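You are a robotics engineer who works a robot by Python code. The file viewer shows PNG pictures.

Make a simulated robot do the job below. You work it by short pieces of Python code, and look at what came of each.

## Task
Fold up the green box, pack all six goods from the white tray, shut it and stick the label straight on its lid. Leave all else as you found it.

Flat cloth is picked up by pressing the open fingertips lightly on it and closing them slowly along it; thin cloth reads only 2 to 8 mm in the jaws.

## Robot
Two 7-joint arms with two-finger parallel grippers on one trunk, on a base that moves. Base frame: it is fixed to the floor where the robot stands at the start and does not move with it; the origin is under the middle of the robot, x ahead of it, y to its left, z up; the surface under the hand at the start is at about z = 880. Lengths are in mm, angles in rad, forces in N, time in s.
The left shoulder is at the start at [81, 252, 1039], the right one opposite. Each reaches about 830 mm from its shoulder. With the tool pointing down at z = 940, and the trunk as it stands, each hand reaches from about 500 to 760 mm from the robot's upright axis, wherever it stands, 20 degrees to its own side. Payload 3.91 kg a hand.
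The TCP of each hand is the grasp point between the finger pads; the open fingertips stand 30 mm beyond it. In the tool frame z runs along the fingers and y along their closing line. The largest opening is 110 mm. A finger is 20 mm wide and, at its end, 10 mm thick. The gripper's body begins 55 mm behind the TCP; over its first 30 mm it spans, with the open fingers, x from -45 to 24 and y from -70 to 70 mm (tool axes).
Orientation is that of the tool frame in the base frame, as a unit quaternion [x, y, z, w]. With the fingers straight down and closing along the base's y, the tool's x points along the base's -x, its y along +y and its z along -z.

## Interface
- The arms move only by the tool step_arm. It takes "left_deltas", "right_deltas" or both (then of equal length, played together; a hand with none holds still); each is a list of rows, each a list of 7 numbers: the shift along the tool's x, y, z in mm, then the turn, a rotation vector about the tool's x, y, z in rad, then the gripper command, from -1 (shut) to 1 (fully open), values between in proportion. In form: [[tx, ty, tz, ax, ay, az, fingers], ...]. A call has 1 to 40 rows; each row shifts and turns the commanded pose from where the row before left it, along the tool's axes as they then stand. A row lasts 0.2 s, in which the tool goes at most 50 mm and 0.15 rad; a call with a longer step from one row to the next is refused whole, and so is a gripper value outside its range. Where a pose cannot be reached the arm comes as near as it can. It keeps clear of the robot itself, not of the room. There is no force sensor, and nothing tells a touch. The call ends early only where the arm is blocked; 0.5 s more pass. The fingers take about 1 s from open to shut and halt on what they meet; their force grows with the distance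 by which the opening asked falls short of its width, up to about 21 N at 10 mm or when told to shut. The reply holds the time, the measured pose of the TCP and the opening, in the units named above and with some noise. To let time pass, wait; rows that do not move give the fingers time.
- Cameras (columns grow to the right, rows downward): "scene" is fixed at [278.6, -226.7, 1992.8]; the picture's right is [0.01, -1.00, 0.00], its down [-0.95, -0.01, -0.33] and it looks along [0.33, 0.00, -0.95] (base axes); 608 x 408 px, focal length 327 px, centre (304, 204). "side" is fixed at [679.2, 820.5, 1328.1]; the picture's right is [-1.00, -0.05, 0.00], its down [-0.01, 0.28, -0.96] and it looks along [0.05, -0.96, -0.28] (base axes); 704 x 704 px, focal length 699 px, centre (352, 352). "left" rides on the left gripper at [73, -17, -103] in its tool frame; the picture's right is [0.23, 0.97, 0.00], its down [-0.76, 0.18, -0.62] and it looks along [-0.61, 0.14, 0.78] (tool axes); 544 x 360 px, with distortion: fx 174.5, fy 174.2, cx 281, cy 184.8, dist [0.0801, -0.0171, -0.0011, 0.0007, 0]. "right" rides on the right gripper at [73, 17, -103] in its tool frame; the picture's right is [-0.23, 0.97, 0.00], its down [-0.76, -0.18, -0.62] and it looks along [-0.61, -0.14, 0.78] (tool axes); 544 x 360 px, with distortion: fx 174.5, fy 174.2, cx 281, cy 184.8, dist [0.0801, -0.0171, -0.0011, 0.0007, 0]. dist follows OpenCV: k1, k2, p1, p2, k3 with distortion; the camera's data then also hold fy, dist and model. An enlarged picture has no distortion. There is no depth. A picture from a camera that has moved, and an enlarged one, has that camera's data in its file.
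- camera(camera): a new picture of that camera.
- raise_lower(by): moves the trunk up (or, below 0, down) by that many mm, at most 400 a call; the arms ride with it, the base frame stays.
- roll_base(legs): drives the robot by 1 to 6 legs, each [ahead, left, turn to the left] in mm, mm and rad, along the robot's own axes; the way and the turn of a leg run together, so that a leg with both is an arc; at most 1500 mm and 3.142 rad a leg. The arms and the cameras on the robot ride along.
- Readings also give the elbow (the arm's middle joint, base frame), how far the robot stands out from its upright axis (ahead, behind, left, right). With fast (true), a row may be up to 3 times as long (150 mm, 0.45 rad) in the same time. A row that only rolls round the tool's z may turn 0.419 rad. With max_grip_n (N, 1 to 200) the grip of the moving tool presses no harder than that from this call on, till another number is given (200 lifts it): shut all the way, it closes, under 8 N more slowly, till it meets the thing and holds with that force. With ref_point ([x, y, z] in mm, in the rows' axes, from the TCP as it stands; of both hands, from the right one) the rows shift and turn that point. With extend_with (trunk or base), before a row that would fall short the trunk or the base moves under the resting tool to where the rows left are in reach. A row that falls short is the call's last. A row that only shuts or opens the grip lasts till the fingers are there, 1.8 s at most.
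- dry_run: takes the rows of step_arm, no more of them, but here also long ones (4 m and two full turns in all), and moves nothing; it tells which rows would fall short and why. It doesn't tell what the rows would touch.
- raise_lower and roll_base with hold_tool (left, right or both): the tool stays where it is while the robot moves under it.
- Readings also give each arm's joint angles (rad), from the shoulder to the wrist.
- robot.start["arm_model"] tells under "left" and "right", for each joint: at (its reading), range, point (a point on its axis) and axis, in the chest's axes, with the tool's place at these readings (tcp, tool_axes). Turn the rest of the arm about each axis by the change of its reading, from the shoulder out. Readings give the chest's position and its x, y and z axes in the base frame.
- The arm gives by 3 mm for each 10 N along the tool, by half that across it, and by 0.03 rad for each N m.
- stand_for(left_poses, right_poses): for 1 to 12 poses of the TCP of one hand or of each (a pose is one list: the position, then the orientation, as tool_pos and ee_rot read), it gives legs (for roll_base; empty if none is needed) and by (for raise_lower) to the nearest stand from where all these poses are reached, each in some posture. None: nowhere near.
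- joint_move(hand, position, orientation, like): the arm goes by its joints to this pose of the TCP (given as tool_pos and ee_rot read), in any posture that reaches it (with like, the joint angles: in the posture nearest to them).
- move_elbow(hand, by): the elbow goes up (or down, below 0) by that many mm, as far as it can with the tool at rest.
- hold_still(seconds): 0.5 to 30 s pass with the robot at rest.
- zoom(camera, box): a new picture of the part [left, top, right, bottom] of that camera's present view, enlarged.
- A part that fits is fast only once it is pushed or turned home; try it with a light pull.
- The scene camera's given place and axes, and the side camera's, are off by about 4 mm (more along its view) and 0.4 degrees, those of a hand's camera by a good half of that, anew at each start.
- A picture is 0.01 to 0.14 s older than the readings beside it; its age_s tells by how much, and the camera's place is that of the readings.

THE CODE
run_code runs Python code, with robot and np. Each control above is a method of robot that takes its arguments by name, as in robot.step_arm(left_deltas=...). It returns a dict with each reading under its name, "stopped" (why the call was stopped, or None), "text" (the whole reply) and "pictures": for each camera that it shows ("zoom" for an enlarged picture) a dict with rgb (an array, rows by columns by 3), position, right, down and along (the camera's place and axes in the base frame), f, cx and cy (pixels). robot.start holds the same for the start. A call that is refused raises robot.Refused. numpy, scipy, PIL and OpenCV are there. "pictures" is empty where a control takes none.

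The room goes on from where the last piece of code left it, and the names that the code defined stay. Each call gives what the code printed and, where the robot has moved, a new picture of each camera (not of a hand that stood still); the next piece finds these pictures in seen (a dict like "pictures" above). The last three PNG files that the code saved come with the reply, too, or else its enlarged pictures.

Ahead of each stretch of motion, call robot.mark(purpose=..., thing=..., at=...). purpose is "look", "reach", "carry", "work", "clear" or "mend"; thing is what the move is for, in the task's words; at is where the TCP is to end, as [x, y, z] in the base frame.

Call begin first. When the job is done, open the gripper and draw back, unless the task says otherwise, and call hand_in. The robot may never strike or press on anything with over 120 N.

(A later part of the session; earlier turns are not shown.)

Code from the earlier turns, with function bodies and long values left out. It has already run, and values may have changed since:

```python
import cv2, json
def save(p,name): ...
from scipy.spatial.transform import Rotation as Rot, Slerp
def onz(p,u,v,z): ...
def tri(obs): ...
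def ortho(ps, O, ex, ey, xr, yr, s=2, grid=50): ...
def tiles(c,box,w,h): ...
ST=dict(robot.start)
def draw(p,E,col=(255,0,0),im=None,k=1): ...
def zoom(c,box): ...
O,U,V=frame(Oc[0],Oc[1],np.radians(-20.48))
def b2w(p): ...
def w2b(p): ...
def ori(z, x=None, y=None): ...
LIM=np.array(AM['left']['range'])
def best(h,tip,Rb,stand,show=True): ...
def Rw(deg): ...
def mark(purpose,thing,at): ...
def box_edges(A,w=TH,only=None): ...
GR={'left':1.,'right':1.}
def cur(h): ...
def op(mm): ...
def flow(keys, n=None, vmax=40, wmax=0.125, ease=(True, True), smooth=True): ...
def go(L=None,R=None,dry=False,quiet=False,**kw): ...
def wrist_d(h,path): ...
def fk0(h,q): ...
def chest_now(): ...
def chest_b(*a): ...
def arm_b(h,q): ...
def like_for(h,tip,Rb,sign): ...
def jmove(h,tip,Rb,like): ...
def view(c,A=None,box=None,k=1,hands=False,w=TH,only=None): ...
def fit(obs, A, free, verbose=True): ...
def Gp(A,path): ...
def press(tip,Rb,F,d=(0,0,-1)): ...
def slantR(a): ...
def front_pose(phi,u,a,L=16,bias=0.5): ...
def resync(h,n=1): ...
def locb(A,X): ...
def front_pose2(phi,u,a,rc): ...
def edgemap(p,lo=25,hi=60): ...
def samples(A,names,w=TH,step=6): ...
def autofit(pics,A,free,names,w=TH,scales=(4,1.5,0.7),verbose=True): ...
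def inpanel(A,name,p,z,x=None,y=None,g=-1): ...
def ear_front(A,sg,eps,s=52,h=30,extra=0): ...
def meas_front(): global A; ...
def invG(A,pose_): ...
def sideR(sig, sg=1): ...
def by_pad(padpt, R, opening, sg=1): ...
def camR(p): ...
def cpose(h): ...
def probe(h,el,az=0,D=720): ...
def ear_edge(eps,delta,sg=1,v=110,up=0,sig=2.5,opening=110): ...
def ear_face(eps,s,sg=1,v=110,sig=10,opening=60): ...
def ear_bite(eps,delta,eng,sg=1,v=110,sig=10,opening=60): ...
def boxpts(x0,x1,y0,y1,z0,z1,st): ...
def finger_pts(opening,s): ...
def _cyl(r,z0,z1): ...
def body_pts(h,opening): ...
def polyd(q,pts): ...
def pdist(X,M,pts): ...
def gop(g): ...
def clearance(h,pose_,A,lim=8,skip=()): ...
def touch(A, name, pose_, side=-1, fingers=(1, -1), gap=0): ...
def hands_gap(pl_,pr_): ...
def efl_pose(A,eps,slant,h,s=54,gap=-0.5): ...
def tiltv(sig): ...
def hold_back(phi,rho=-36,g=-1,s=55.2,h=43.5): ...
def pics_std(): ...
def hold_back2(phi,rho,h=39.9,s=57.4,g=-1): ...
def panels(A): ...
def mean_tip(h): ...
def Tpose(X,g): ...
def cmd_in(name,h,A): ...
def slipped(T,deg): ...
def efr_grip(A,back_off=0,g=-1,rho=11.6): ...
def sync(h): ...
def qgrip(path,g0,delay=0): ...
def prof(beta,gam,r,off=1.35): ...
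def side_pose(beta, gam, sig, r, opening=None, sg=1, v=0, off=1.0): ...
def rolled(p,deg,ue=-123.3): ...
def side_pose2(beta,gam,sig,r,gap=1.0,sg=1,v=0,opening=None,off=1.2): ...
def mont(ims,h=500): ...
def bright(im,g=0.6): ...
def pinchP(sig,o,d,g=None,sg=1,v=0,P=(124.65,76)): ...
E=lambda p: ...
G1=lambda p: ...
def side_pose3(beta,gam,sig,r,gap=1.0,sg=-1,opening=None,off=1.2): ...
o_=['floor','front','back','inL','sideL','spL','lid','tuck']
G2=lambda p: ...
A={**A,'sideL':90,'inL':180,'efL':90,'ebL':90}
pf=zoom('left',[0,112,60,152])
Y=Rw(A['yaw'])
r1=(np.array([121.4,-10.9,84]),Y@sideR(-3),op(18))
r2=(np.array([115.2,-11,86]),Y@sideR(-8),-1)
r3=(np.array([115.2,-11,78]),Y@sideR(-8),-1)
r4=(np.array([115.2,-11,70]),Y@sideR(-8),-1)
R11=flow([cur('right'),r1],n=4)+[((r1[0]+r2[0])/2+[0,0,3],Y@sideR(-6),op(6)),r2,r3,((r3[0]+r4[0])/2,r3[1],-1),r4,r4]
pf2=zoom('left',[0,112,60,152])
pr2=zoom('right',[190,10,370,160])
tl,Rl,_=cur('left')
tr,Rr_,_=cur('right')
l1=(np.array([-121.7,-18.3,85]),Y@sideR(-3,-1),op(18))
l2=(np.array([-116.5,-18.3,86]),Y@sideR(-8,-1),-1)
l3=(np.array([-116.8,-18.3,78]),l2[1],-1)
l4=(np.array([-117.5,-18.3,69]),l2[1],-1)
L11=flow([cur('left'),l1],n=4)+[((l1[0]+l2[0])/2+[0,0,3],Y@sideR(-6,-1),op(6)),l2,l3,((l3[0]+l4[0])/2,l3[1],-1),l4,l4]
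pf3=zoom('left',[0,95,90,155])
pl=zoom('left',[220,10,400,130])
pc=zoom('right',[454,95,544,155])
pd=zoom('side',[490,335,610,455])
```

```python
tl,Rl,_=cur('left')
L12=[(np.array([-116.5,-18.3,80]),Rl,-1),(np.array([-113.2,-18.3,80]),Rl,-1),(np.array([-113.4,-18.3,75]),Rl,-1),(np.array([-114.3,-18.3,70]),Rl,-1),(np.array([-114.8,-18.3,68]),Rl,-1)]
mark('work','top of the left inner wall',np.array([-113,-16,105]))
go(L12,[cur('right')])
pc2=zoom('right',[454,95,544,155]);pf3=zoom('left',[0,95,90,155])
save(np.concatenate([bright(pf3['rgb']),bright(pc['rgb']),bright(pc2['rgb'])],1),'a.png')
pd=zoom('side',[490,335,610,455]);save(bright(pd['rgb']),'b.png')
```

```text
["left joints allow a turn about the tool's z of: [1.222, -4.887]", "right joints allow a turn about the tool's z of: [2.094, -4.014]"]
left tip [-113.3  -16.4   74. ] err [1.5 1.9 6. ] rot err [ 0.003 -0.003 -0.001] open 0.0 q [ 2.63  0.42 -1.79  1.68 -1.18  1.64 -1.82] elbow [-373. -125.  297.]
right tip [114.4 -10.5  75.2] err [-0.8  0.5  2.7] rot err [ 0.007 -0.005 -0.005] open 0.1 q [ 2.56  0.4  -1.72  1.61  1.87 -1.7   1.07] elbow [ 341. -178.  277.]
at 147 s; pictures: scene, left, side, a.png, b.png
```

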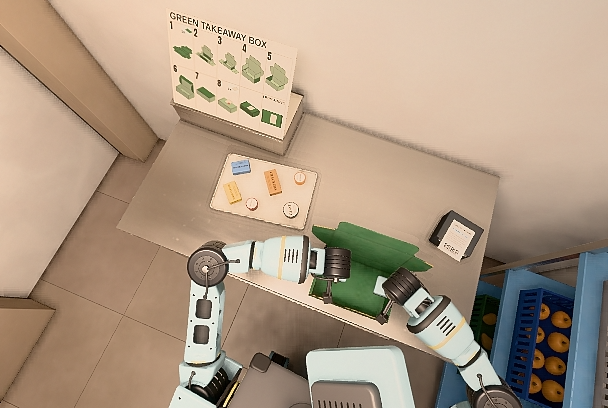

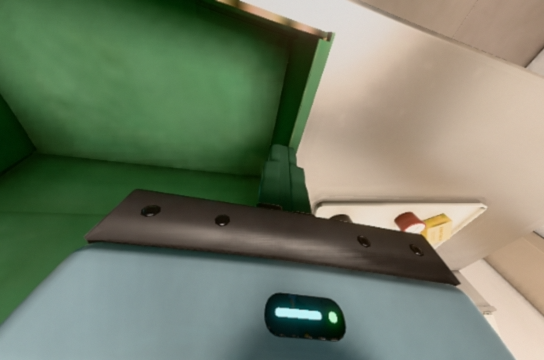

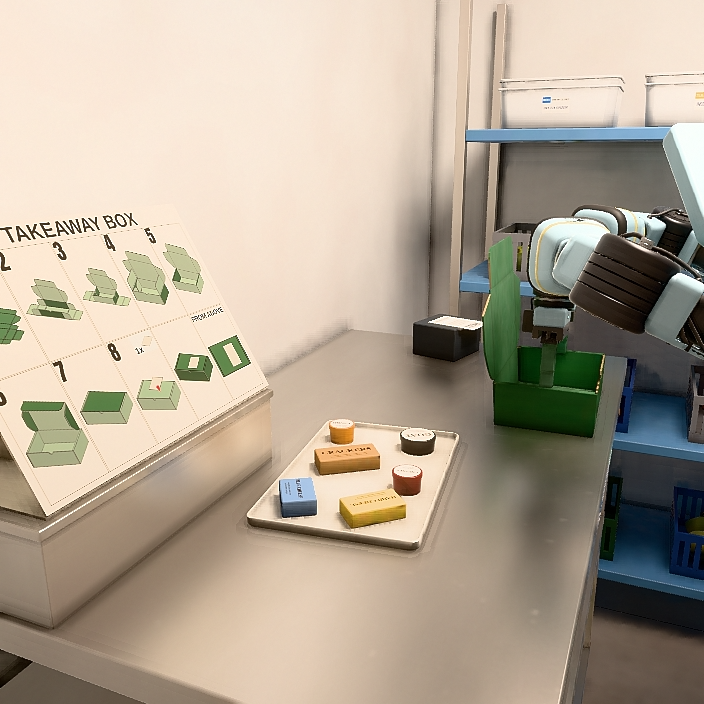

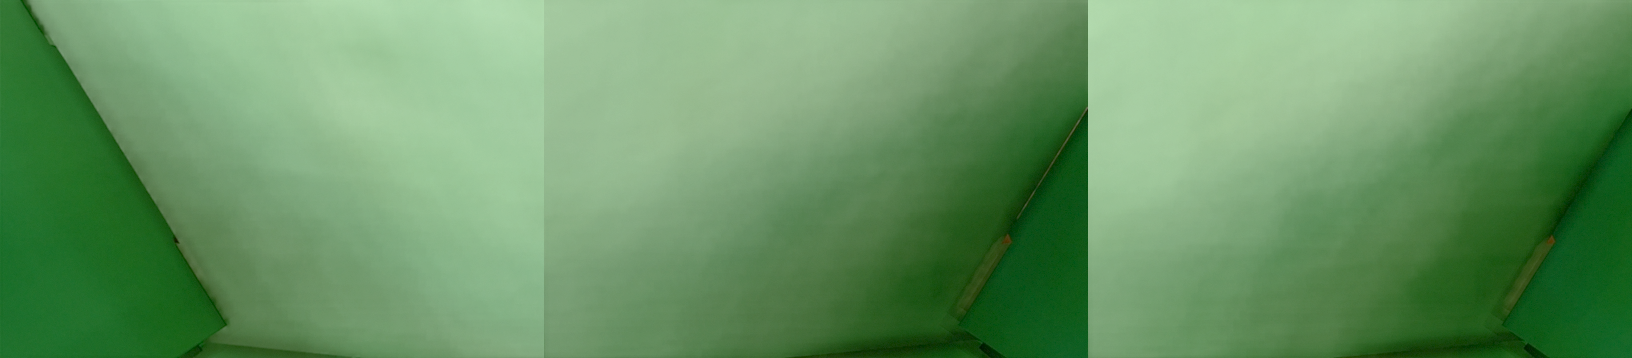

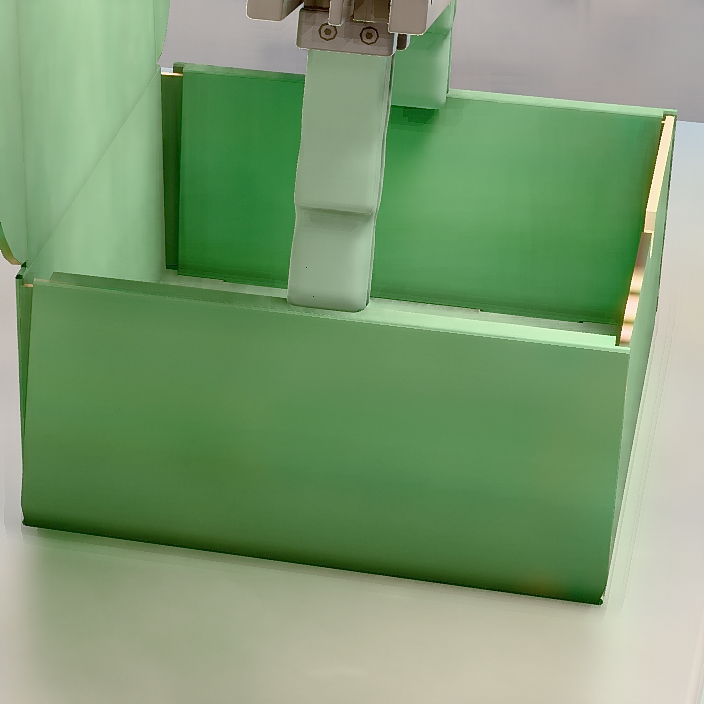

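```python
S1=zoom('scene',[215,152,315,228]);D1=zoom('side',[265,400,455,560])
save(cv2.resize(S1['rgb'],None,fx=2,fy=2,interpolation=cv2.INTER_CUBIC),'a.png');save(cv2.resize(D1['rgb'],None,fx=1.5,fy=1.5,interpolation=cv2.INTER_CUBIC),'b.png')
Tg=tiles('scene',[205,145,325,235],66,48)
save(ortho(Tg,b2w([0,0,35]),U,V,(-600,-200),(70,360),s=3),'c.png')
```

```text
at 147 s; pictures: a.png, b.png, c.png
```

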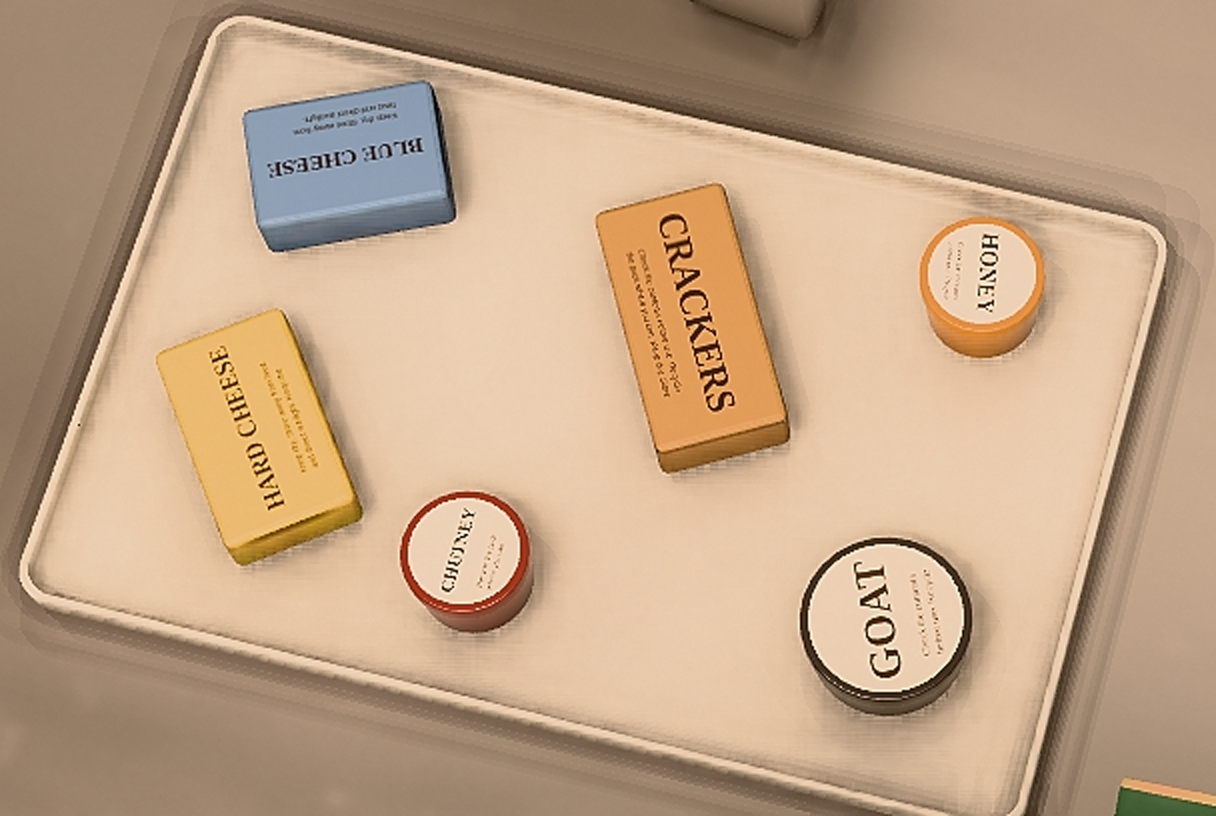

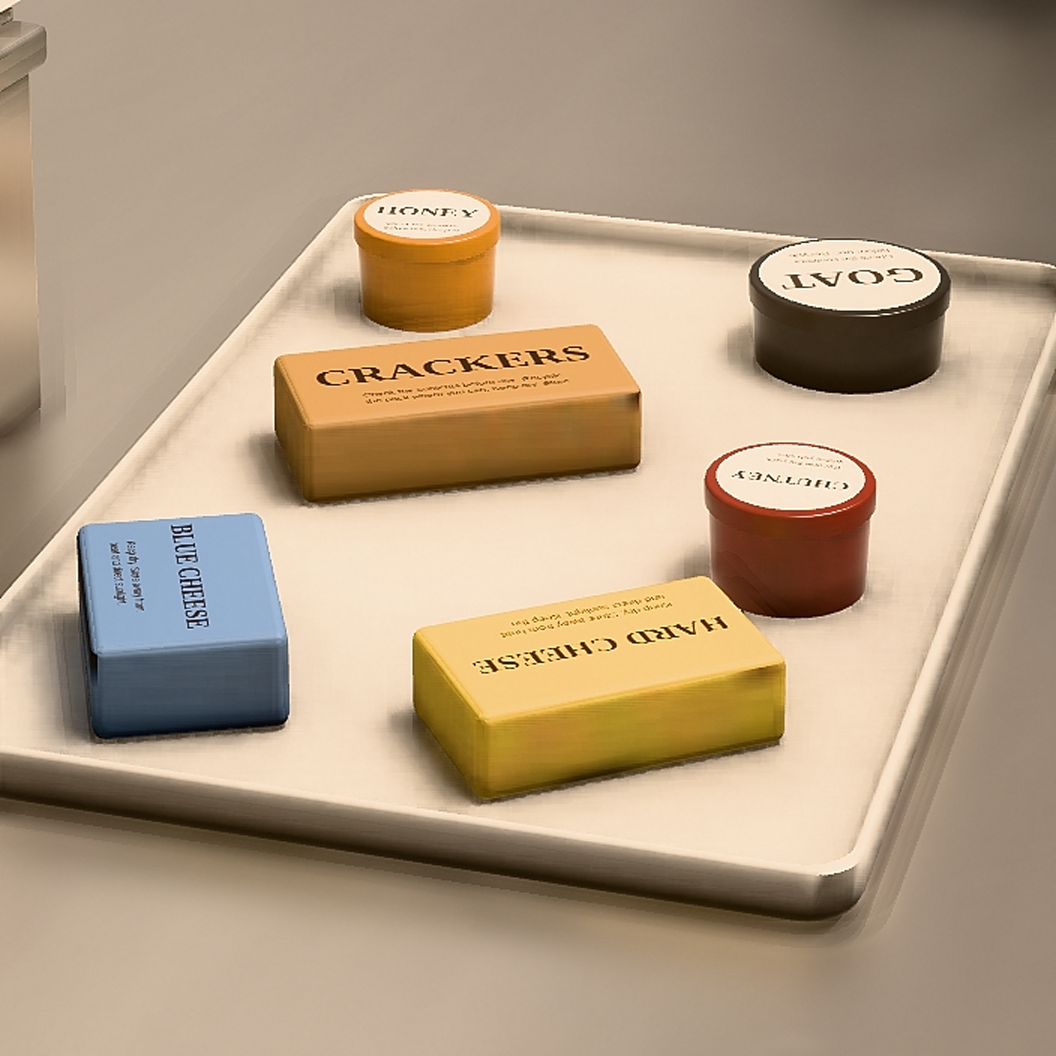

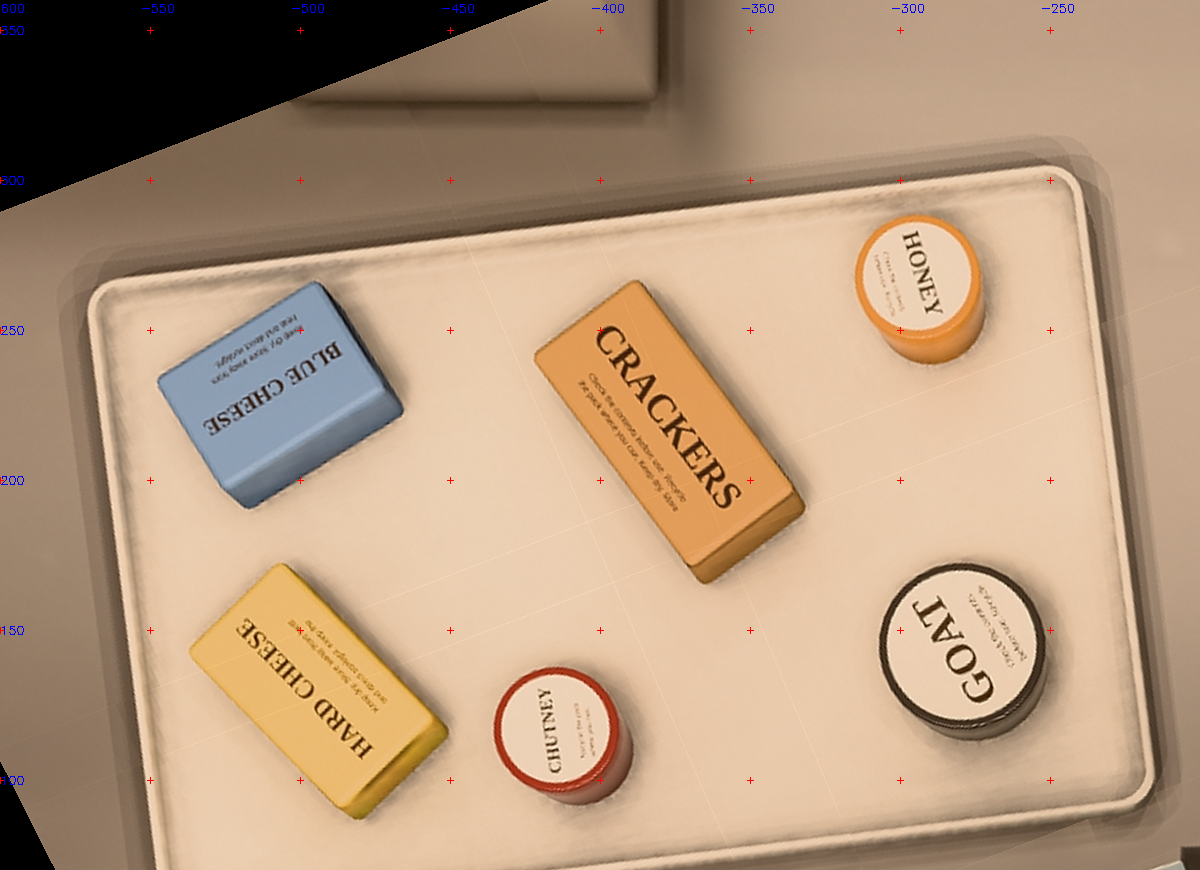

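```python
def tr2(a,b):
    X,res=tri([(S1,a[0]/2-0.25,a[1]/2-0.25),(D1,b[0]/1.5-0.17,b[1]/1.5-0.17)]);return w2b(X),res[0]
obs={'blue':[((431,80),(77,524)),((450,190),(262,513)),((261,226),(288,645)),((243,111),(98,657))],
'crackers':[((721,181),(273,356)),((787,417),(598,324)),((659,452),(641,390)),((595,213),(310,425))],
'hard':[((283,307),(413,630)),((356,497),(712,576)),((226,548),(787,660)),((155,354),(481,722))]}
G={}
for n,o in obs.items():
    P=[tr2(*x) for x in o];X=np.array([p[0] for p in P]);c=X.mean(0)
    e1=(X[0]-X[1]+X[3]-X[2])/2;e2=(X[0]-X[3]+X[1]-X[2])/2
    if np.linalg.norm(e1)<np.linalg.norm(e2): e1,e2=e2,e1
    ang=np.degrees(np.arctan2(e1[1],e1[0]))
    G[n]=dict(c=c[:2],top=c[2],L=np.linalg.norm(e1[:2]),W=np.linalg.norm(e2[:2]),ang=ang)
    print(n,c.round(1),X[:,2].round(1),[round(p[1],1) for p in P],round(G[n]['L'],1),round(G[n]['W'],1),round(ang,1),round(np.degrees(np.arctan2(e2[1],e2[0])),1))
for n,(a,b,d) in {'honey':((982,274),(427,217),126),'goat':((885,620),(850,277),172),'chutney':((466,550),(791,478),132)}.items():
    X,r_=tr2(a,b);D=np.linalg.norm(onz(S1,(a[0]-d/2)/2,a[1]/2,880+X[2])-onz(S1,(a[0]+d/2)/2,a[1]/2,880+X[2]))
    G[n]=dict(c=X[:2],top=X[2],L=D,W=D,ang=0);print(n,X.round(1),round(r_,1),round(D,1))
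# tray floor from bottom corners
for a,b in (((666,475),(641,466)),((790,438),None),((242,567),(784,742)),((272,253),(288,722))):
    if b: print('bottom',tr2(a,b)[0].round(1))
print(LIM)
print({k:ST[k] for k in ST if 'chest' in k or 'robot' in k or 'trunk' in k})
```

```text
blue [-512.7  235.1   26.4] [26.9 26.9 25.3 26.3] [0.0, 1.3, 1.0, 1.1] 64.4 43.2 32.2 122.7
crackers [-381.   222.3   26.8] [26.9 26.8 26.5 27.1] [0.1, 0.3, 0.0, 0.8] 88.5 43.7 127.0 37.4
hard [-500.1  134.7   24.7] [24.4 24.8 25.  24.4] [0.3, 0.9, 0.0, 0.4] 73.8 44.6 133.9 43.5
honey [-295.   269.2   31.2] 0.2 41.9
goat [-280.9  146.7   27.2] 0.2 55.5
chutney [-415.5  118.2   31.7] 0.4 42.7
bottom [-371.5  173.8    4.9]
bottom [-490.1   93.5    4.1]
bottom [-528.4  199.5    5.6]
[[-1.152  2.967]
 [-0.401  2.566]
 [-2.566  2.566]
 [ 0.035  2.513]
 [-2.862  2.862]
 [-2.007  2.007]
 [-3.002  3.002]]
{'trunk travel left (down, up)': [-300.0, 214.0], 'robot x, y, heading': [-78.5, -169.4, -0.443], 'chest position': [-23.0, -194.5, 1050.2], 'chest axes': [[0.7528, -0.3574, -0.5527], [0.4289, 0.9034, 0.0001], [0.4993, -0.2371, 0.8334]]}
at 147 s; pictures: none, as the robot has not moved
```

```python
def camR_(phi,s=20):
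    d=np.array([np.cos(np.radians(phi)),np.sin(np.radians(phi)),0]);s=np.radians(s)
    return ori(-d*np.sin(s)-np.array([0,0,np.cos(s)]),x=d)
G['crackers'].update(L=89,W=44.5,ang=127.2,phi=-52.8,gw=44.5,gl=89,at=(72,28),hc=17)
G['hard'].update(L=74.5,W=45.5,ang=133.7,phi=-46.3,gw=45.5,gl=74.5,at=(12,33),hc=16)
G['blue'].update(L=65,W=44,ang=32.4,phi=-57.6,gw=65,gl=44,at=(-60,42),hc=17)
G['honey'].update(phi=-90,gw=42,gl=42,at=(56,-41),hc=25)
G['chutney'].update(phi=-80,gw=42.7,gl=42.7,at=(-2,-35),hc=25)
G['goat'].update(phi=-90,gw=55.5,gl=55.5,at=(-68,-22),hc=22)
def grasp(n,c=None,phi=None,w=9.5,s=20):
    g=G[n];R=camR_(g['phi'] if phi is None else phi,s);c=g['c'] if c is None else c
    p=np.r_[c,g['hc']];return p+R[:,2]*(g['hc']-w)/-R[2,2],R
def place(n,w=9.5):
    c=(Rw(A['yaw'])@np.r_[G[n]['at'],0])[:2]+[A['u'],A['v']];return grasp(n,c,-90+A['yaw'],w)
for n in G:
    t,R=grasp(n);print(n,t.round(0),wrist_d('left',[(t,R,0)]));best('left',t,R,())
    t,R=place(n);print('   place',t.round(0),wrist_d('left',[(t,R,0)]),clearance('left',(t,R,op(G[n]['gw']+7)),A,lim=10,skip=('floor',)));best('left',t,R,())
# tray rim
for a,b in (((25,590),(845,890)),((1160,232),(362,197))): print(tr2(a,b))
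save(ortho(Tg,b2w([0,0,14]),U,V,(-600,-200),(60,340),s=3),'c.png')
```

```text
blue [-514.  237.   10.] [624.]
    left + 0.49 [ 2.34  0.7  -1.83  0.67 -1.58  1.31 -2.51] [-457. -134.  202.]
    left - 0.64 [ 2.31  0.71 -1.72  0.67  1.48 -1.34  0.63] [-458. -133.  196.]
   place [-61.  28.  10.] [440.] {'f+:ebL': 9.6, 'f+:sideL': 9.9, 'f+:spL': 5.8, 'f+:inL': 4.4, 'f+:table': 6.1, 'f-:table': 6.1, 'body:sideL': 8.2, 'body:spL': 4.6, 'body:inL': 5.6}
    left + 0.55 [ 2.42  0.4  -1.71  1.82 -1.69  1.46 -1.6 ] [-362. -103.  238.]
    left - 0.55 [ 2.42  0.4  -1.71  1.82  1.45 -1.46  1.54] [-362. -103.  238.]
crackers [-383.  224.   10.] [588.]
    left + 0.58 [ 2.38  0.64 -1.85  1.02 -1.66  1.39 -2.03] [-440. -126.  216.]
    left - 0.58 [ 2.38  0.64 -1.85  1.02  1.49 -1.39  1.11] [-440. -126.  216.]
   place [71. 17. 10.] [514.] {'f+:table': 6.1, 'f-:ebR': 7.9, 'f-:sideR': 8.2, 'f-:spR': 4.0, 'f-:inR': 2.7, 'f-:table': 6.1, 'body:sideR': 5.6, 'body:spR': 4.3, 'body:inR': 5.6}
    left + 0.41 [ 2.3   0.01 -1.57  1.48 -1.77  1.59 -1.57] [-233.  -93.  208.]
    left - 0.41 [ 2.3   0.01 -1.57  1.48  1.37 -1.59  1.57] [-233.  -93.  208.]
hard [-502.  136.   10.] [530.]
    left + 0.52 [ 2.45  1.05 -1.83  1.39 -1.75  1.45 -1.95] [-545. -211.  207.]
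    left - 0.52 [ 2.45  1.05 -1.83  1.39  1.39 -1.45  1.19] [-545. -211.  207.]
   place [11. 20. 10.] [476.] {'f+:table': 6.1, 'f-:table': 6.1}
    left + 0.53 [ 2.4   0.19 -1.69  1.66 -1.68  1.48 -1.55] [-292.  -94.  238.]
    left - 0.53 [ 2.4   0.19 -1.69  1.66  1.46 -1.48  1.59] [-292.  -94.  238.]
honey [-295.  275.   10.] [621.]
    left + 0.23 [ 2.28  0.43 -1.66  0.71 -1.6   1.31 -2.77] [-374.  -98.  195.]
    left - 0.67 [ 2.28  0.43 -1.66  0.71  1.54 -1.31  0.37] [-374.  -98.  195.]
   place [ 57. -49.  10.] [458.] {'f+:front': 6.4, 'f+:table': 6.1, 'f-:front': 6.4, 'f-:table': 6.1, 'body:front': 8.3, 'body:spR': 9.6, 'body:inR': 9.9}
    left + 0.45 [ 2.41  0.05 -1.65  1.74 -1.67  1.54 -1.34] [-248.  -98.  242.]
    left - 0.45 [ 2.41  0.05 -1.65  1.74  1.47 -1.54  1.8 ] [-248.  -98.  242.]
goat [-281.  151.   10.] [498.]
    left + 0.63 [ 2.33  0.81 -1.66  1.56 -1.71  1.38 -2.29] [-487. -153.  200.]
    left - 0.63 [ 2.33  0.81 -1.66  1.56  1.43 -1.38  0.85] [-487. -153.  200.]
   place [-68. -34.  10.] [385.] {'f+:efL': 4.5, 'f+:sideL': 6.7, 'f+:spL': 2.5, 'f+:inL': 1.2, 'f+:table': 6.1, 'f-:table': 6.1, 'body:efL': 9.2, 'body:sideL': 5.6, 'body:spL': 4.3, 'body:inL': 5.6}
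    left + 0.47 [ 2.48  0.42 -1.73  2.05 -1.67  1.47 -1.41] [-372. -110.  254.]
    left - 0.47 [ 2.48  0.42 -1.73  2.05  1.47 -1.47  1.73] [-372. -110.  254.]
chutney [-416.  124.   10.] [486.]
    left + 0.58 [ 2.29  1.09 -1.58  1.62 -1.75  1.43 -2.35] [-554. -218.  183.]
    left - 0.58 [ 2.29  1.09 -1.58  1.62  1.39 -1.43  0.79] [-554. -218.  183.]
   place [ -1. -45.  10.] [420.] {'f+:table': 6.1, 'f-:table': 6.1, 'body:front': 6.8}
    left + 0.51 [ 2.46  0.22 -1.7   1.91 -1.65  1.49 -1.34] [-305.  -99.  255.]
    left - 0.51 [ 2.46  0.22 -1.7   1.91  1.49 -1.49  1.8 ] [-305.  -99.  255.]
(array([-551.516,   59.111,    9.284]), 0.4055293198797187)
(array([-247.219,  312.514,   13.124]), 0.38030399963205)
at 147 s; pictures: c.png
```

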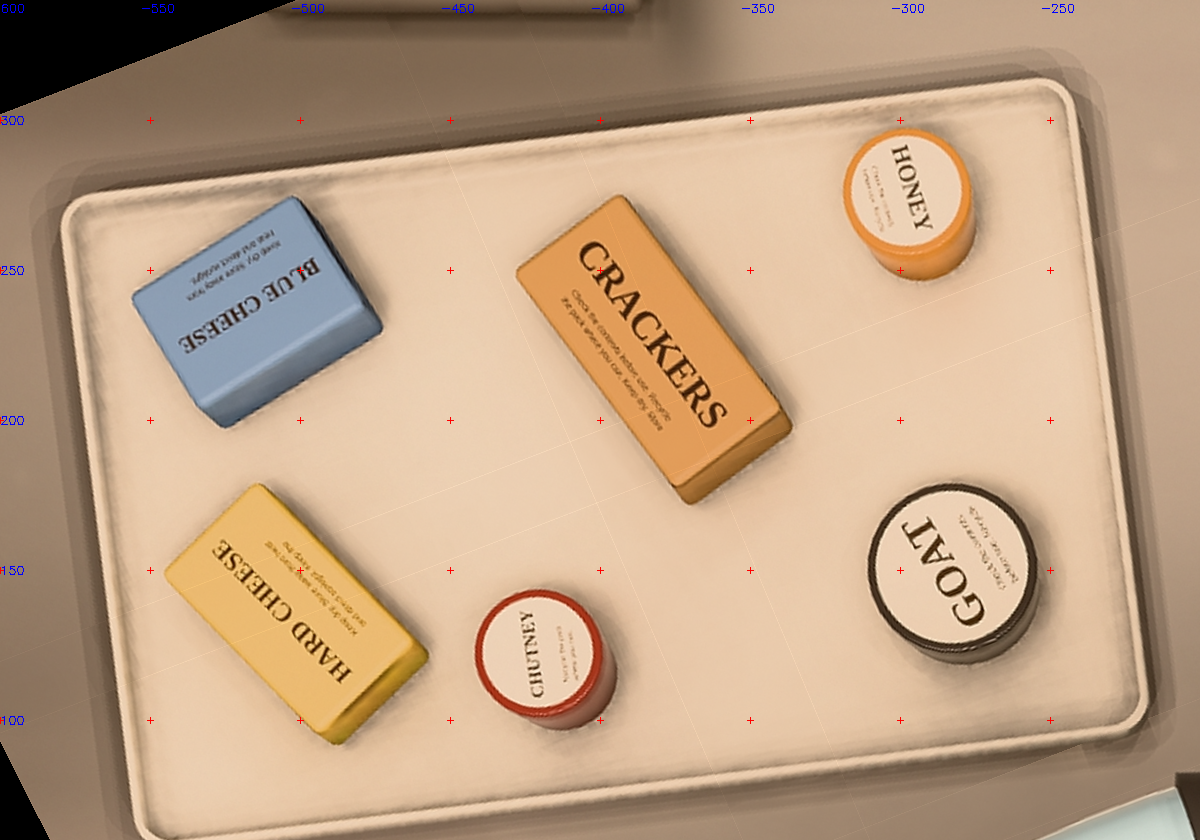

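```python
G['crackers']['at']=(71,28);G['hard']['at']=(10.2,33);G['blue']['at']=(-60.5,42);G['goat']['at']=(-64.5,-22);G['chutney']['at']=(0,-35);G['honey']['at']=(58,-41);G['honey']['phi']=-72
for n in G: G[n]['w']=13 if n in('honey','chutney') else 11.5
A['tuck']=-1
def tuckpose(t,out=0,g=-1,lid=0,r=41):
    z=np.array([-np.cos(np.radians(17)),-np.sin(np.radians(17)),0]);return inpanel({**A,'tuck':t,'lid':lid},'tuck',np.array([86,306.5+r,1.35])-out*z,z,x=[0,1,0],g=g)
for t in (0,30,60,90,115):
    p=tuckpose(t);print(t,p[0].round(0),clearance('right',p,{**A,'tuck':t},lim=12,skip=('tuck',)));best('right',p[0],p[1],())
W0=tuckpose(-1,out=50,g=op(30))
tr,Rr_,_=cur('right')
r1=(tr+[4,0,28],Rr_,-1);Rm=Slerp([0,1],Rot.from_matrix([Rr_,W0[1]]))
r2=(np.array([165,-5,170]),Rm(0.35).as_matrix(),op(10));r3=(np.array([185,50,255]),Rm(0.75).as_matrix(),op(25))
R13=qgrip(flow([cur('right'),r1,r2,r3,W0],vmax=45,wmax=0.135),-1)
def reach_path(n,start,slack=8,first=False):
    g=G[n];t,R=grasp(n,w=g['w']);o=op(g['gw']+2*slack);d=np.r_[R[:2,0]/np.linalg.norm(R[:2,0]),0]
    s=Slerp([0,1],Rot.from_matrix([start[1],R]));Rs=lambda a:s(a).as_matrix()
    up=np.array([start[0][0],start[0][1],0])
    k1=(up+[-4,-6,98],Rs(0.0),start[2])
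    k2=(np.array([-190,-8,112]),Rs(0.3),(start[2]+o)/2)
    pre=t+d*22+[0,0,42]
    k3=(np.array([-275,45,100]),Rs(0.7),o)
    return [start,k1,k2,k3,(pre,R,o),(t,R,o)]
L13=qgrip(flow(reach_path('crackers',cur('left')),vmax=45),-1)
print(len(L13),len(R13))
for i,p in enumerate(L13): print(i,p[0].round(0),round(gop(p[2])),clearance('left',p,A,lim=20))
for i,p in enumerate(R13): print(i,p[0].round(0),round(gop(p[2])),clearance('right',p,A,lim=20))
t=go(L13,R13,dry=True)
```

```text
0 [ 83.  92. 269.] {}
    right + 0.61 [ 2.35  0.49 -1.34  0.94 -0.44  1.39 -1.02] [ 371. -175.  226.]
    right - 0.49 [ 2.16  0.41 -0.87  0.94  2.29 -1.51  2.28] [ 352. -158.  181.]
30 [ 84.  71. 265.] {}
    right + 0.82 [ 2.15  0.62 -1.02  1.31 -0.76  1.19 -1.27] [ 411. -193.  173.]
    right - 0.69 [ 2.01  0.52 -0.73  1.31  2.14 -1.31  1.98] [ 389. -178.  138.]
60 [ 84.  55. 252.] {}
    right + 0.94 [ 1.96  0.71 -0.87  1.57 -0.91  0.98 -1.65] [ 436. -214.  127.]
    right - 0.79 [ 1.86  0.62 -0.67  1.57  2.07 -1.09  1.57] [ 416. -203.   99.]
90 [ 84.  48. 232.] {}
    right + 0.71 [ 1.87  0.8  -0.92  1.71 -0.78  0.74 -2.29] [ 457. -239.  106.]
    right - 0.5 [ 1.87  0.8  -0.92  1.71  2.36 -0.74  0.85] [ 457. -239.  106.]
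115 [ 84.  50. 214.] {}
    right + 0.46 [ 2.51  0.87 -1.96  1.71  0.56  0.66  2.46] [ 470. -258.  230.]
    right - 0.37 [ 2.6   0.84 -2.08  1.71 -2.46 -0.7  -0.77] [ 464. -259.  248.]
13 18
0 [-116.  -22.   85.] 0 {'f+:sideL': 10.6, 'f+:spL': 8.7, 'f+:inL': 9.9, 'f-:sideL': 11.6, 'f-:spL': 8.7, 'f-:inL': 9.9}
1 [-125.  -23.  103.] 6 {}
2 [-166.  -15.  111.] 21 {}
3 [-205.   -2.  112.] 35 {}
4 [-239.   17.  107.] 47 {}
5 [-270.   40.  101.] 58 {}
6 [-294.   69.   95.] 58 {}
7 [-317.  106.   88.] 58 {}
8 [-337.  145.   80.] 58 {}
9 [-354.  181.   68.] 58 {}
10 [-369.  207.   53.] 58 {}
11 [-379.  219.   27.] 58 {}
12 [-382.  224.   11.] 58 {'f+:table': 8.1, 'f-:table': 8.1}
0 [117. -11.  90.] 0 {'f+:sideR': 15.0, 'f+:spR': 12.8, 'f+:inR': 14.0, 'f-:sideR': 14.8, 'f-:spR': 12.9, 'f-:inR': 14.3}
1 [123. -11. 110.] 0 {}
2 [131. -10. 127.] 0 {}
3 [141. -10. 139.] 5 {}
4 [151.  -8. 149.] 5 {}
5 [159.  -7. 159.] 8 {}
6 [165.  -5. 170.] 8 {}
7 [170.  -1. 184.] 12 {}
8 [174.   6. 199.] 12 {}
9 [178.  15. 214.] 17 {}
10 [182.  26. 229.] 17 {}
11 [184.  37. 242.] 22 {}
12 [185.  48. 253.] 22 {}
13 [182.  58. 262.] 26 {}
14 [170.  70. 270.] 26 {}
15 [153.  82. 277.] 26 {}
16 [138.  92. 281.] 30 {}
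17 [131.  96. 283.] 30 {}
left 18 rows, max 44.6 0.109
right 18 rows, max 21.5 0.132
every row is in reach
at 147 s; pictures: scene, side
```

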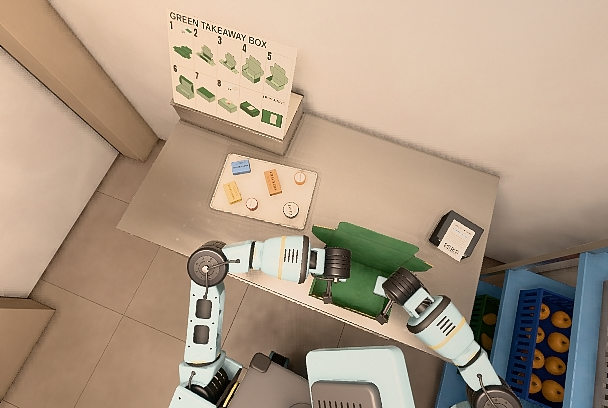

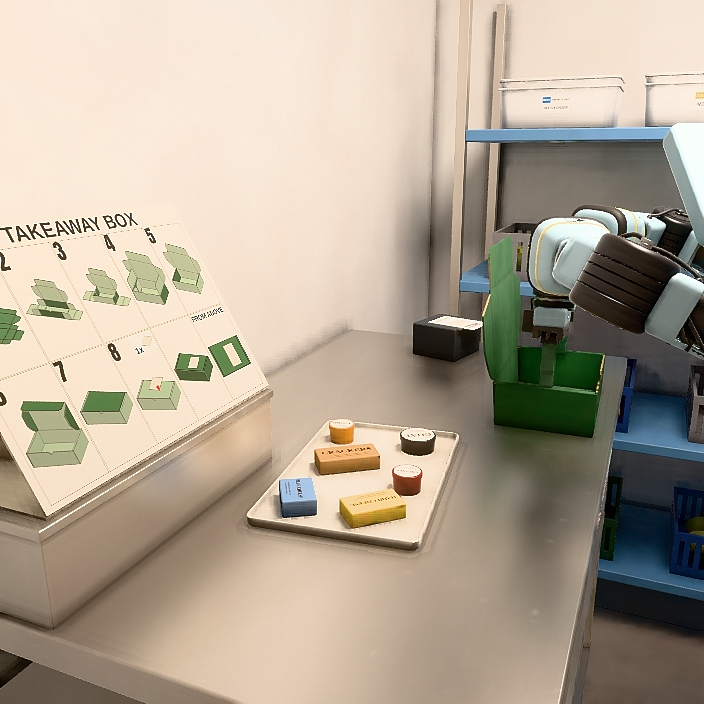

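```python
def good_edges(n,c=None,ang=None,base=3):
    g=G[n];c=g['c'] if c is None else c;ang=g['ang'] if ang is None else ang;E_=[]
    if n in('honey','goat','chutney'): P=[c+g['L']/2*np.array([np.cos(a),np.sin(a)]) for a in np.linspace(0,2*np.pi,25)[:-1]]
    else: P=[c+(Rw(ang)@[a*g['L']/2,b*g['W']/2,0])[:2] for a,b in((1,1),(1,-1),(-1,-1),(-1,1))]
    for i in range(len(P)): E_.append((b2w(np.r_[P[i],g['top']+base-3]),b2w(np.r_[P[(i+1)%len(P)],g['top']+base-3])))
    return E_
keys=reach_path('crackers',cur('left'))
L13=qgrip(flow(keys[:-1],n=14,vmax=45),-1)
mark('reach','crackers',keys[-1][0]-30*keys[-1][1][:,2])
go(L13,R13)
for h in('left','right'): print(h,(mean_tip(h)[0]-cur(h)[0]).round(1))
pl=zoom('left',[170,40,410,200]);save(draw(pl,sum([good_edges(n) for n in G],[]),k=2),'a.png')
ps=zoom('scene',[290,215,440,335]); pd=zoom('side',[460,225,640,455])
A=autofit([ps,pd],A,['u','v','yaw','back','front','tuck'],['front','tuck','flapR','flapL','sideL','sideR'])
save(draw(ps,box_edges(A,only=o_+['inR','sideR'])),'b.png');save(bright(zoom('side',[490,335,610,455])['rgb']),'c.png')
```

```text
["left joints allow a turn about the tool's z of: [0.873, -4.887]", "right joints allow a turn about the tool's z of: [0.873, -5.236]"]
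left tip [-369.6  207.7   51.5] err [-0.6  1.4 -2. ] rot err [-0.002  0.     0.002] open 57.6 q [ 2.5   0.65 -1.92  1.11 -1.58  1.43 -1.98] elbow [-441. -138.  246.]
right tip [127.3  96.3 281.7] err [-3.8  0.3 -1.3] rot err [ 0.    -0.001 -0.001] open 30.0 q [ 2.3   0.48 -1.12  0.81  2.53 -1.57  2.17] elbow [ 368. -171.  220.]
left [-0.5  2.3 -1.6]
right [-4.1  0.8 -1.4]
{'u': -4.8, 'v': -14.1, 'yaw': 1.6, 'back': 85.3, 'front': 86.9, 'tuck': -4.3} inliers 0.4
at 151 s; pictures: scene, right, left, side, a.png, b.png, c.png
```

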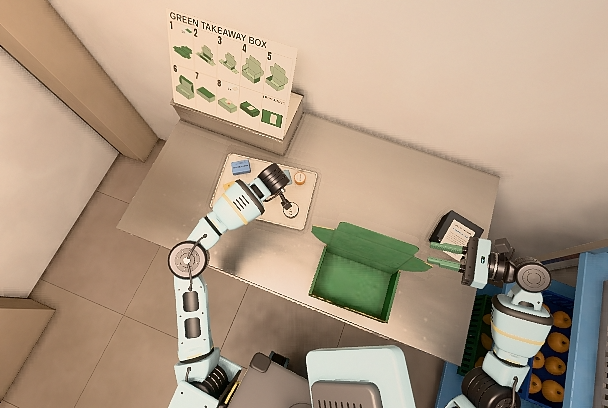

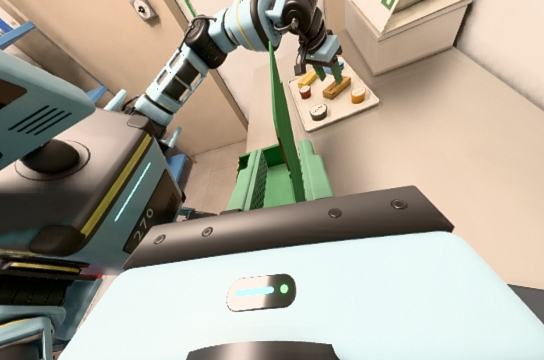

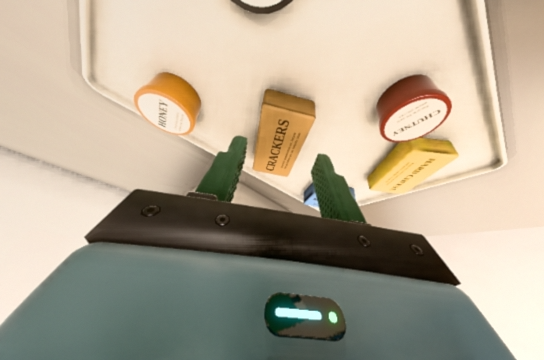

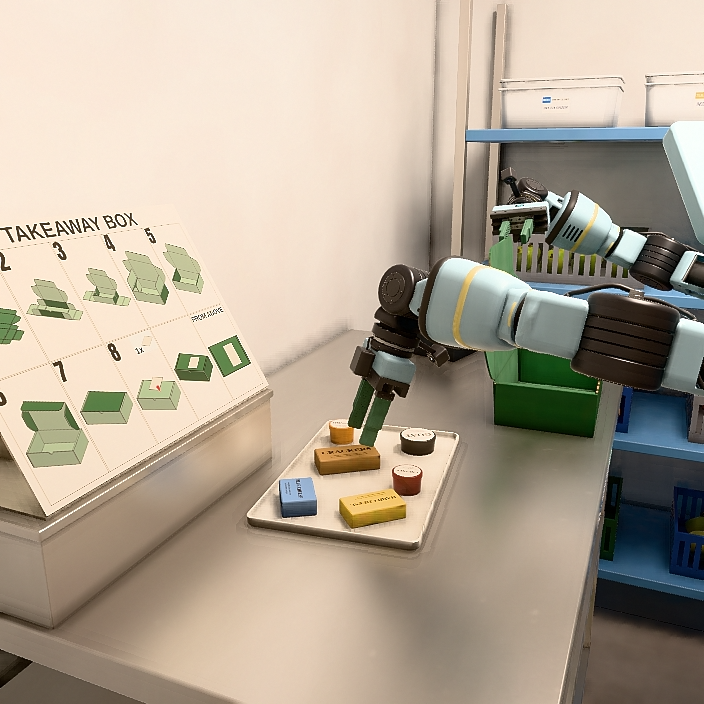

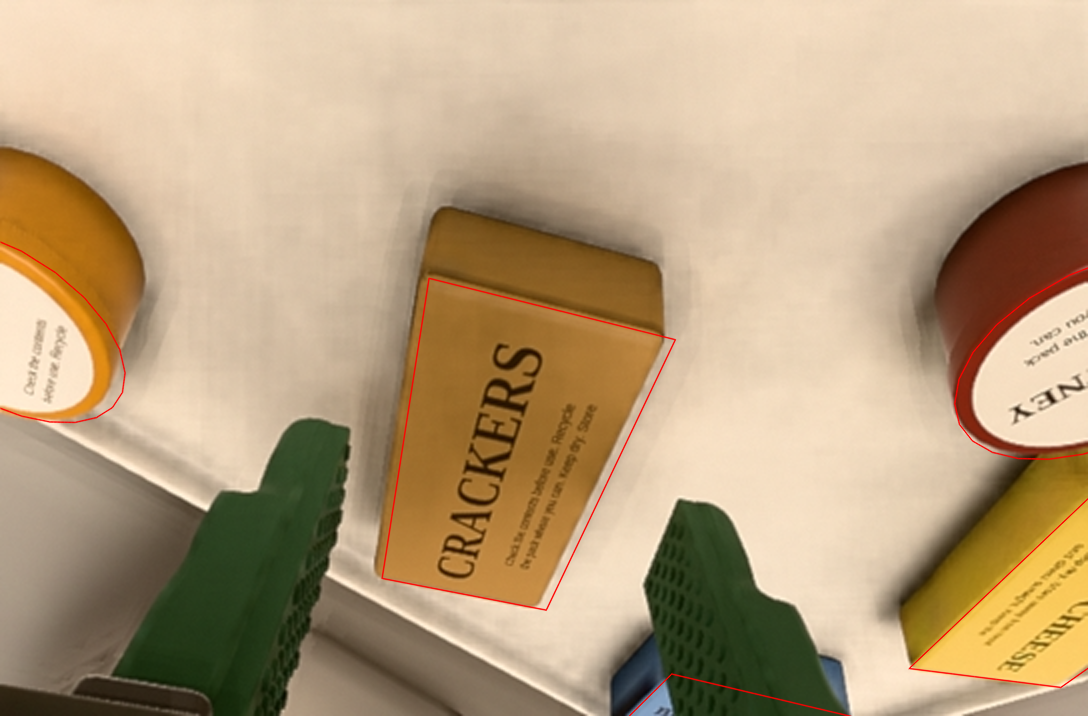

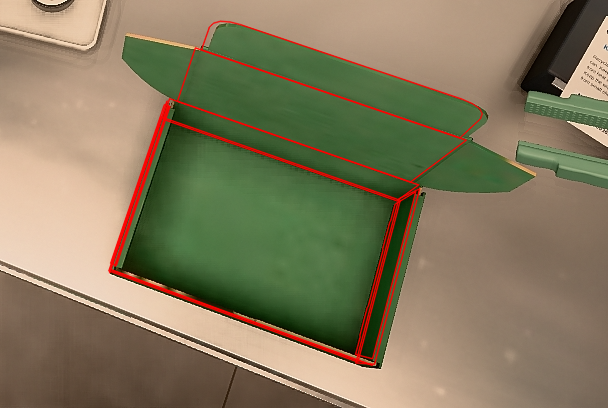

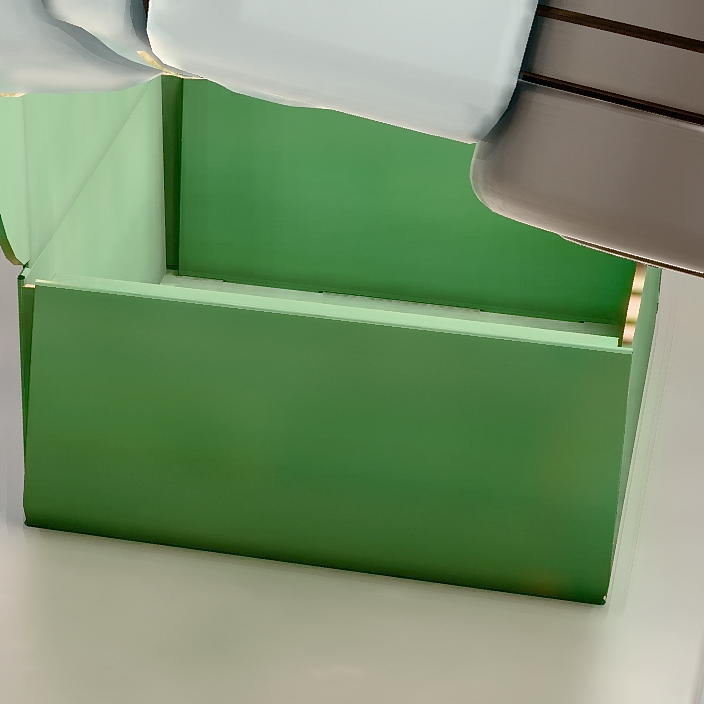

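```python
A={**A,'u':0,'v':-15.3,'yaw':1.4,'back':84.5,'front':88,'tuck':-1}
pz=zoom('scene',[300,220,440,330])
B=autofit([pz],A,['u','v','yaw'],['tuck','flapR','flapL','front'],scales=(1.5,0.7))
im=draw(pz,box_edges(B,0,['sideL','sideR','front','tuck','flapL','flapR'])+box_edges(B,0,['inL','inR']),im=cv2.resize(bright(pz['rgb']),None,fx=2,fy=2,interpolation=cv2.INTER_CUBIC),k=2);save(im,'a.png')
save(ortho(tiles('scene',[300,250,410,330],60,44),b2w([0,0,75]),U,V,(-150,150),(-120,90),s=4,grid=25),'b.png')
```

```text
{'u': -0.3, 'v': -14.7, 'yaw': 1.3} inliers 0.36
at 151 s; pictures: a.png, b.png
```

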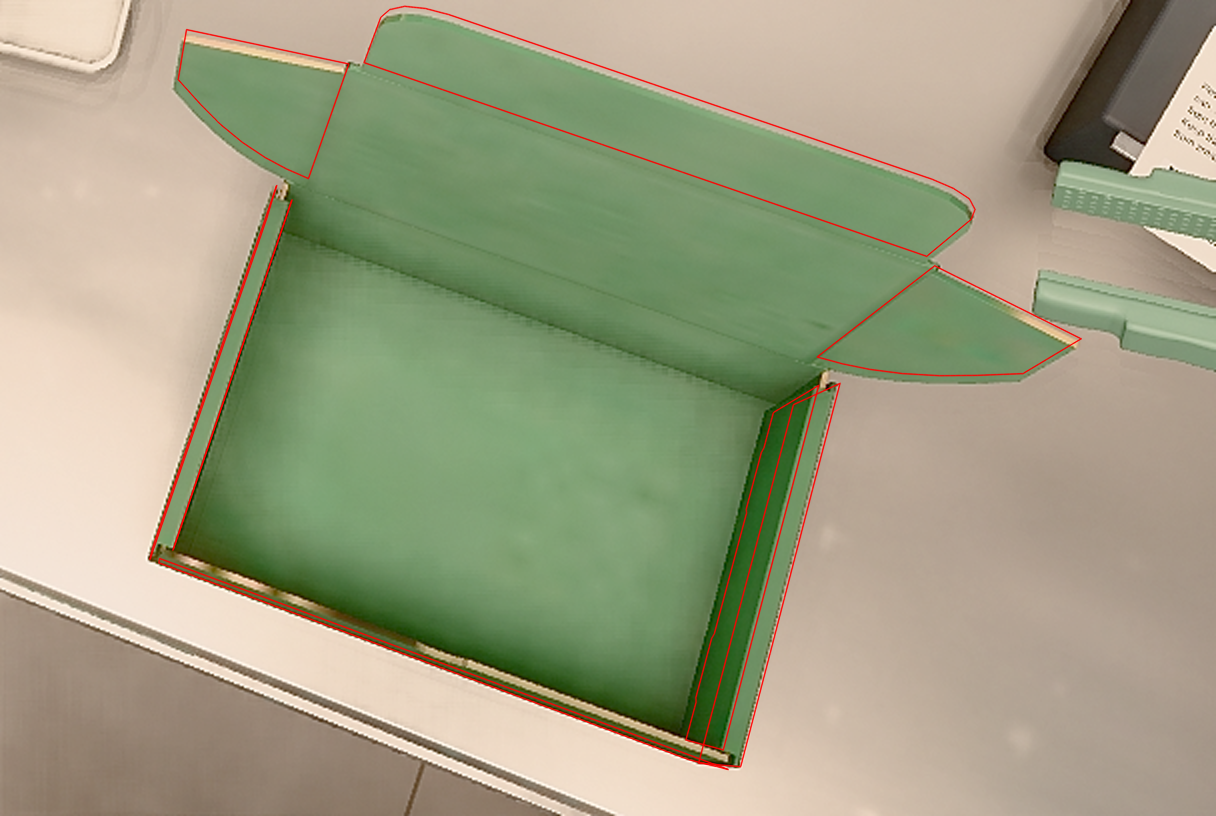

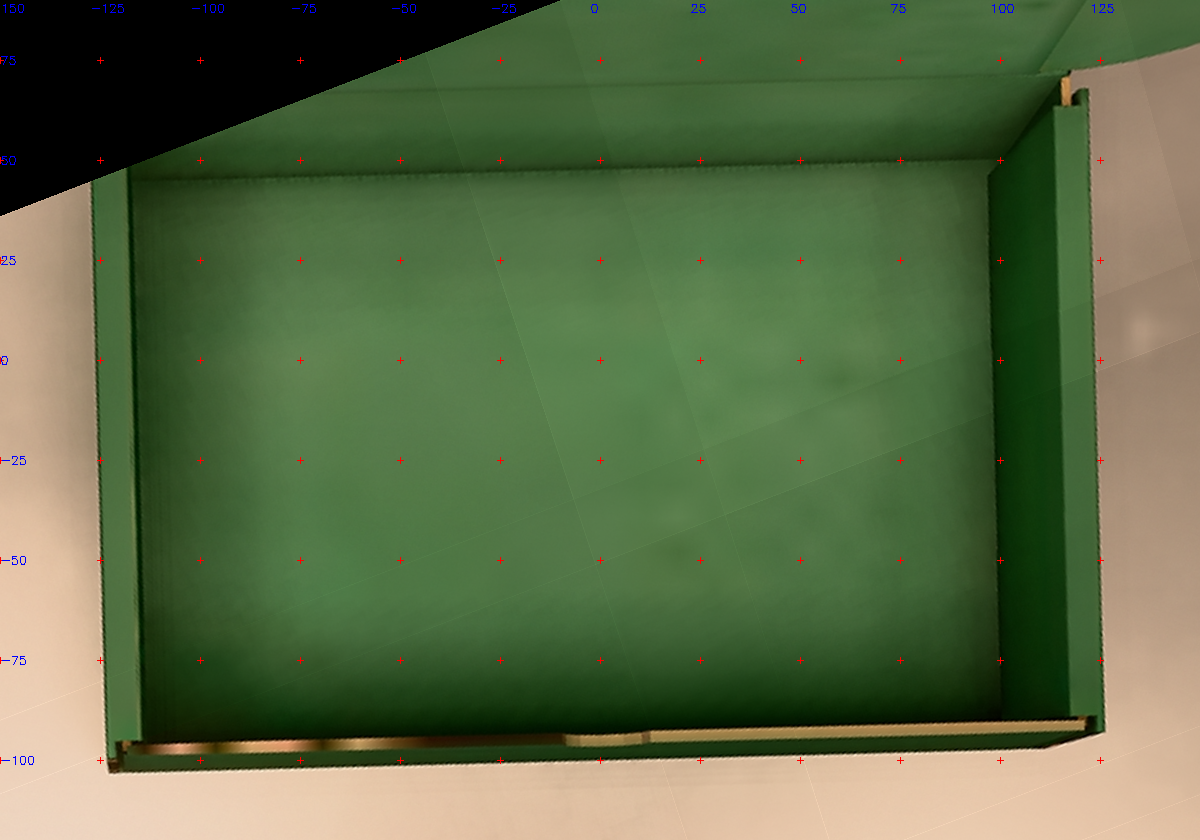

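```python
A={**A,'u':-0.6,'v':-14.9,'yaw':1.35,'back':84.7,'front':89.5,'tuck':0}
sync('left');EB=np.array([-1.3,0,0])
def carry_path(n):
    g=G[n];start=cur('left');t,R=place(n,w=g['w']+0.7);t=t+EB
    s=Slerp([0,1],Rot.from_matrix([start[1],R]));Rs=lambda a:s(a).as_matrix()
    to=np.array([-262,38,0])-start[0]*[1,1,0];L_=np.linalg.norm(to);to/=L_
    k1=(start[0]+to*14+[0,0,36],Rs(0.02),-1)
    k2=(np.array([-262,38,98 if L_>150 else 88]),Rs(0.7),-1)
    vv=min(t[1],5)
    k3=(np.array([-178,min(vv,-8),110]),Rs(0.95),-1)
    k4=(np.array([t[0]-16,t[1]-4,106]),R,-1)
    k5=(t+[0,-1,66],R,-1)
    return [start,k1,k2,k3,k4,k5,(t+[0,0,14],R,-1),(t,R,-1)]
def good_pts(n,pose_):
    g=G[n];t0,R0=grasp(n,w=g['w']);P=np.array([w2b(e[0]) for e in good_edges(n)])
    if len(P)==4: P=np.concatenate([np.linspace(P[i],P[(i+1)%4],12) for i in range(4)])
    P=np.r_[P,P*[1,1,0]+[0,0,3]];return (P-t0)@R0@pose_[1].T+pose_[0]
def check_carry(n,path,lim=9):
    for i,p in enumerate(path):
        X=good_pts(n,p);c=clearance('left',(p[0],p[1],op(G[n]['gw'])),A,lim=lim,skip=('floor',));c={k:v for k,v in c.items() if 'table' not in k}
        for pn,(M,pts) in panels(A).items():
            if pn.startswith('slot') or pn=='floor': continue
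            d=pdist(X,M,pts)
            if d<lim: c['good:'+pn]=round(float(d),1)
        if c: print(i,p[0].round(0),c)
def carry_rows(n):
    K_=carry_path(n)
    return flow(K_[:-1],vmax=44,ease=(True,True))+[K_[-1]]
n='crackers';t,R=grasp(n,w=G[n]['w'])
mark('reach',n,t-30*R[:,2])
go(flow([cur('left'),(t,R,GR['left'])],n=3),quiet=True)
go([(t,R,-1)],max_grip_n=12)
P=carry_rows(n);print(len(P));check_carry(n,P);tt=go(P,dry=True)
```

```text
["left joints allow a turn about the tool's z of: [0.873, -4.887]"]
["left joints allow a turn about the tool's z of: [0.873, -4.887]"]
left tip [-381.9  223.    13.4] err [ 0.3 -0.9  1.9] rot err [-0.002  0.     0.002] open 43.9 q [ 2.42  0.64 -1.93  1.03 -1.6   1.36 -2.01] elbow [-439. -129.  225.]
right tip [127.7  96.3 281.5] err [-3.4  0.3 -1.5] rot err [ 0.    -0.001 -0.001] open 30.0 q [ 2.3   0.48 -1.12  0.81  2.53 -1.57  2.17] elbow [ 368. -171.  220.]
19
16 [68. 16. 42.] {'good:back': 8.4}
17 [68. 17. 26.] {'good:back': 6.9}
18 [68. 17. 12.] {'f-:inR': 8.5, 'body:sideR': 8.3, 'body:spR': 7.0, 'body:inR': 8.3, 'good:back': 5.6}
left 19 rows, max 47.2 0.079
every row is in reach
at 153 s; pictures: scene, left, side
```

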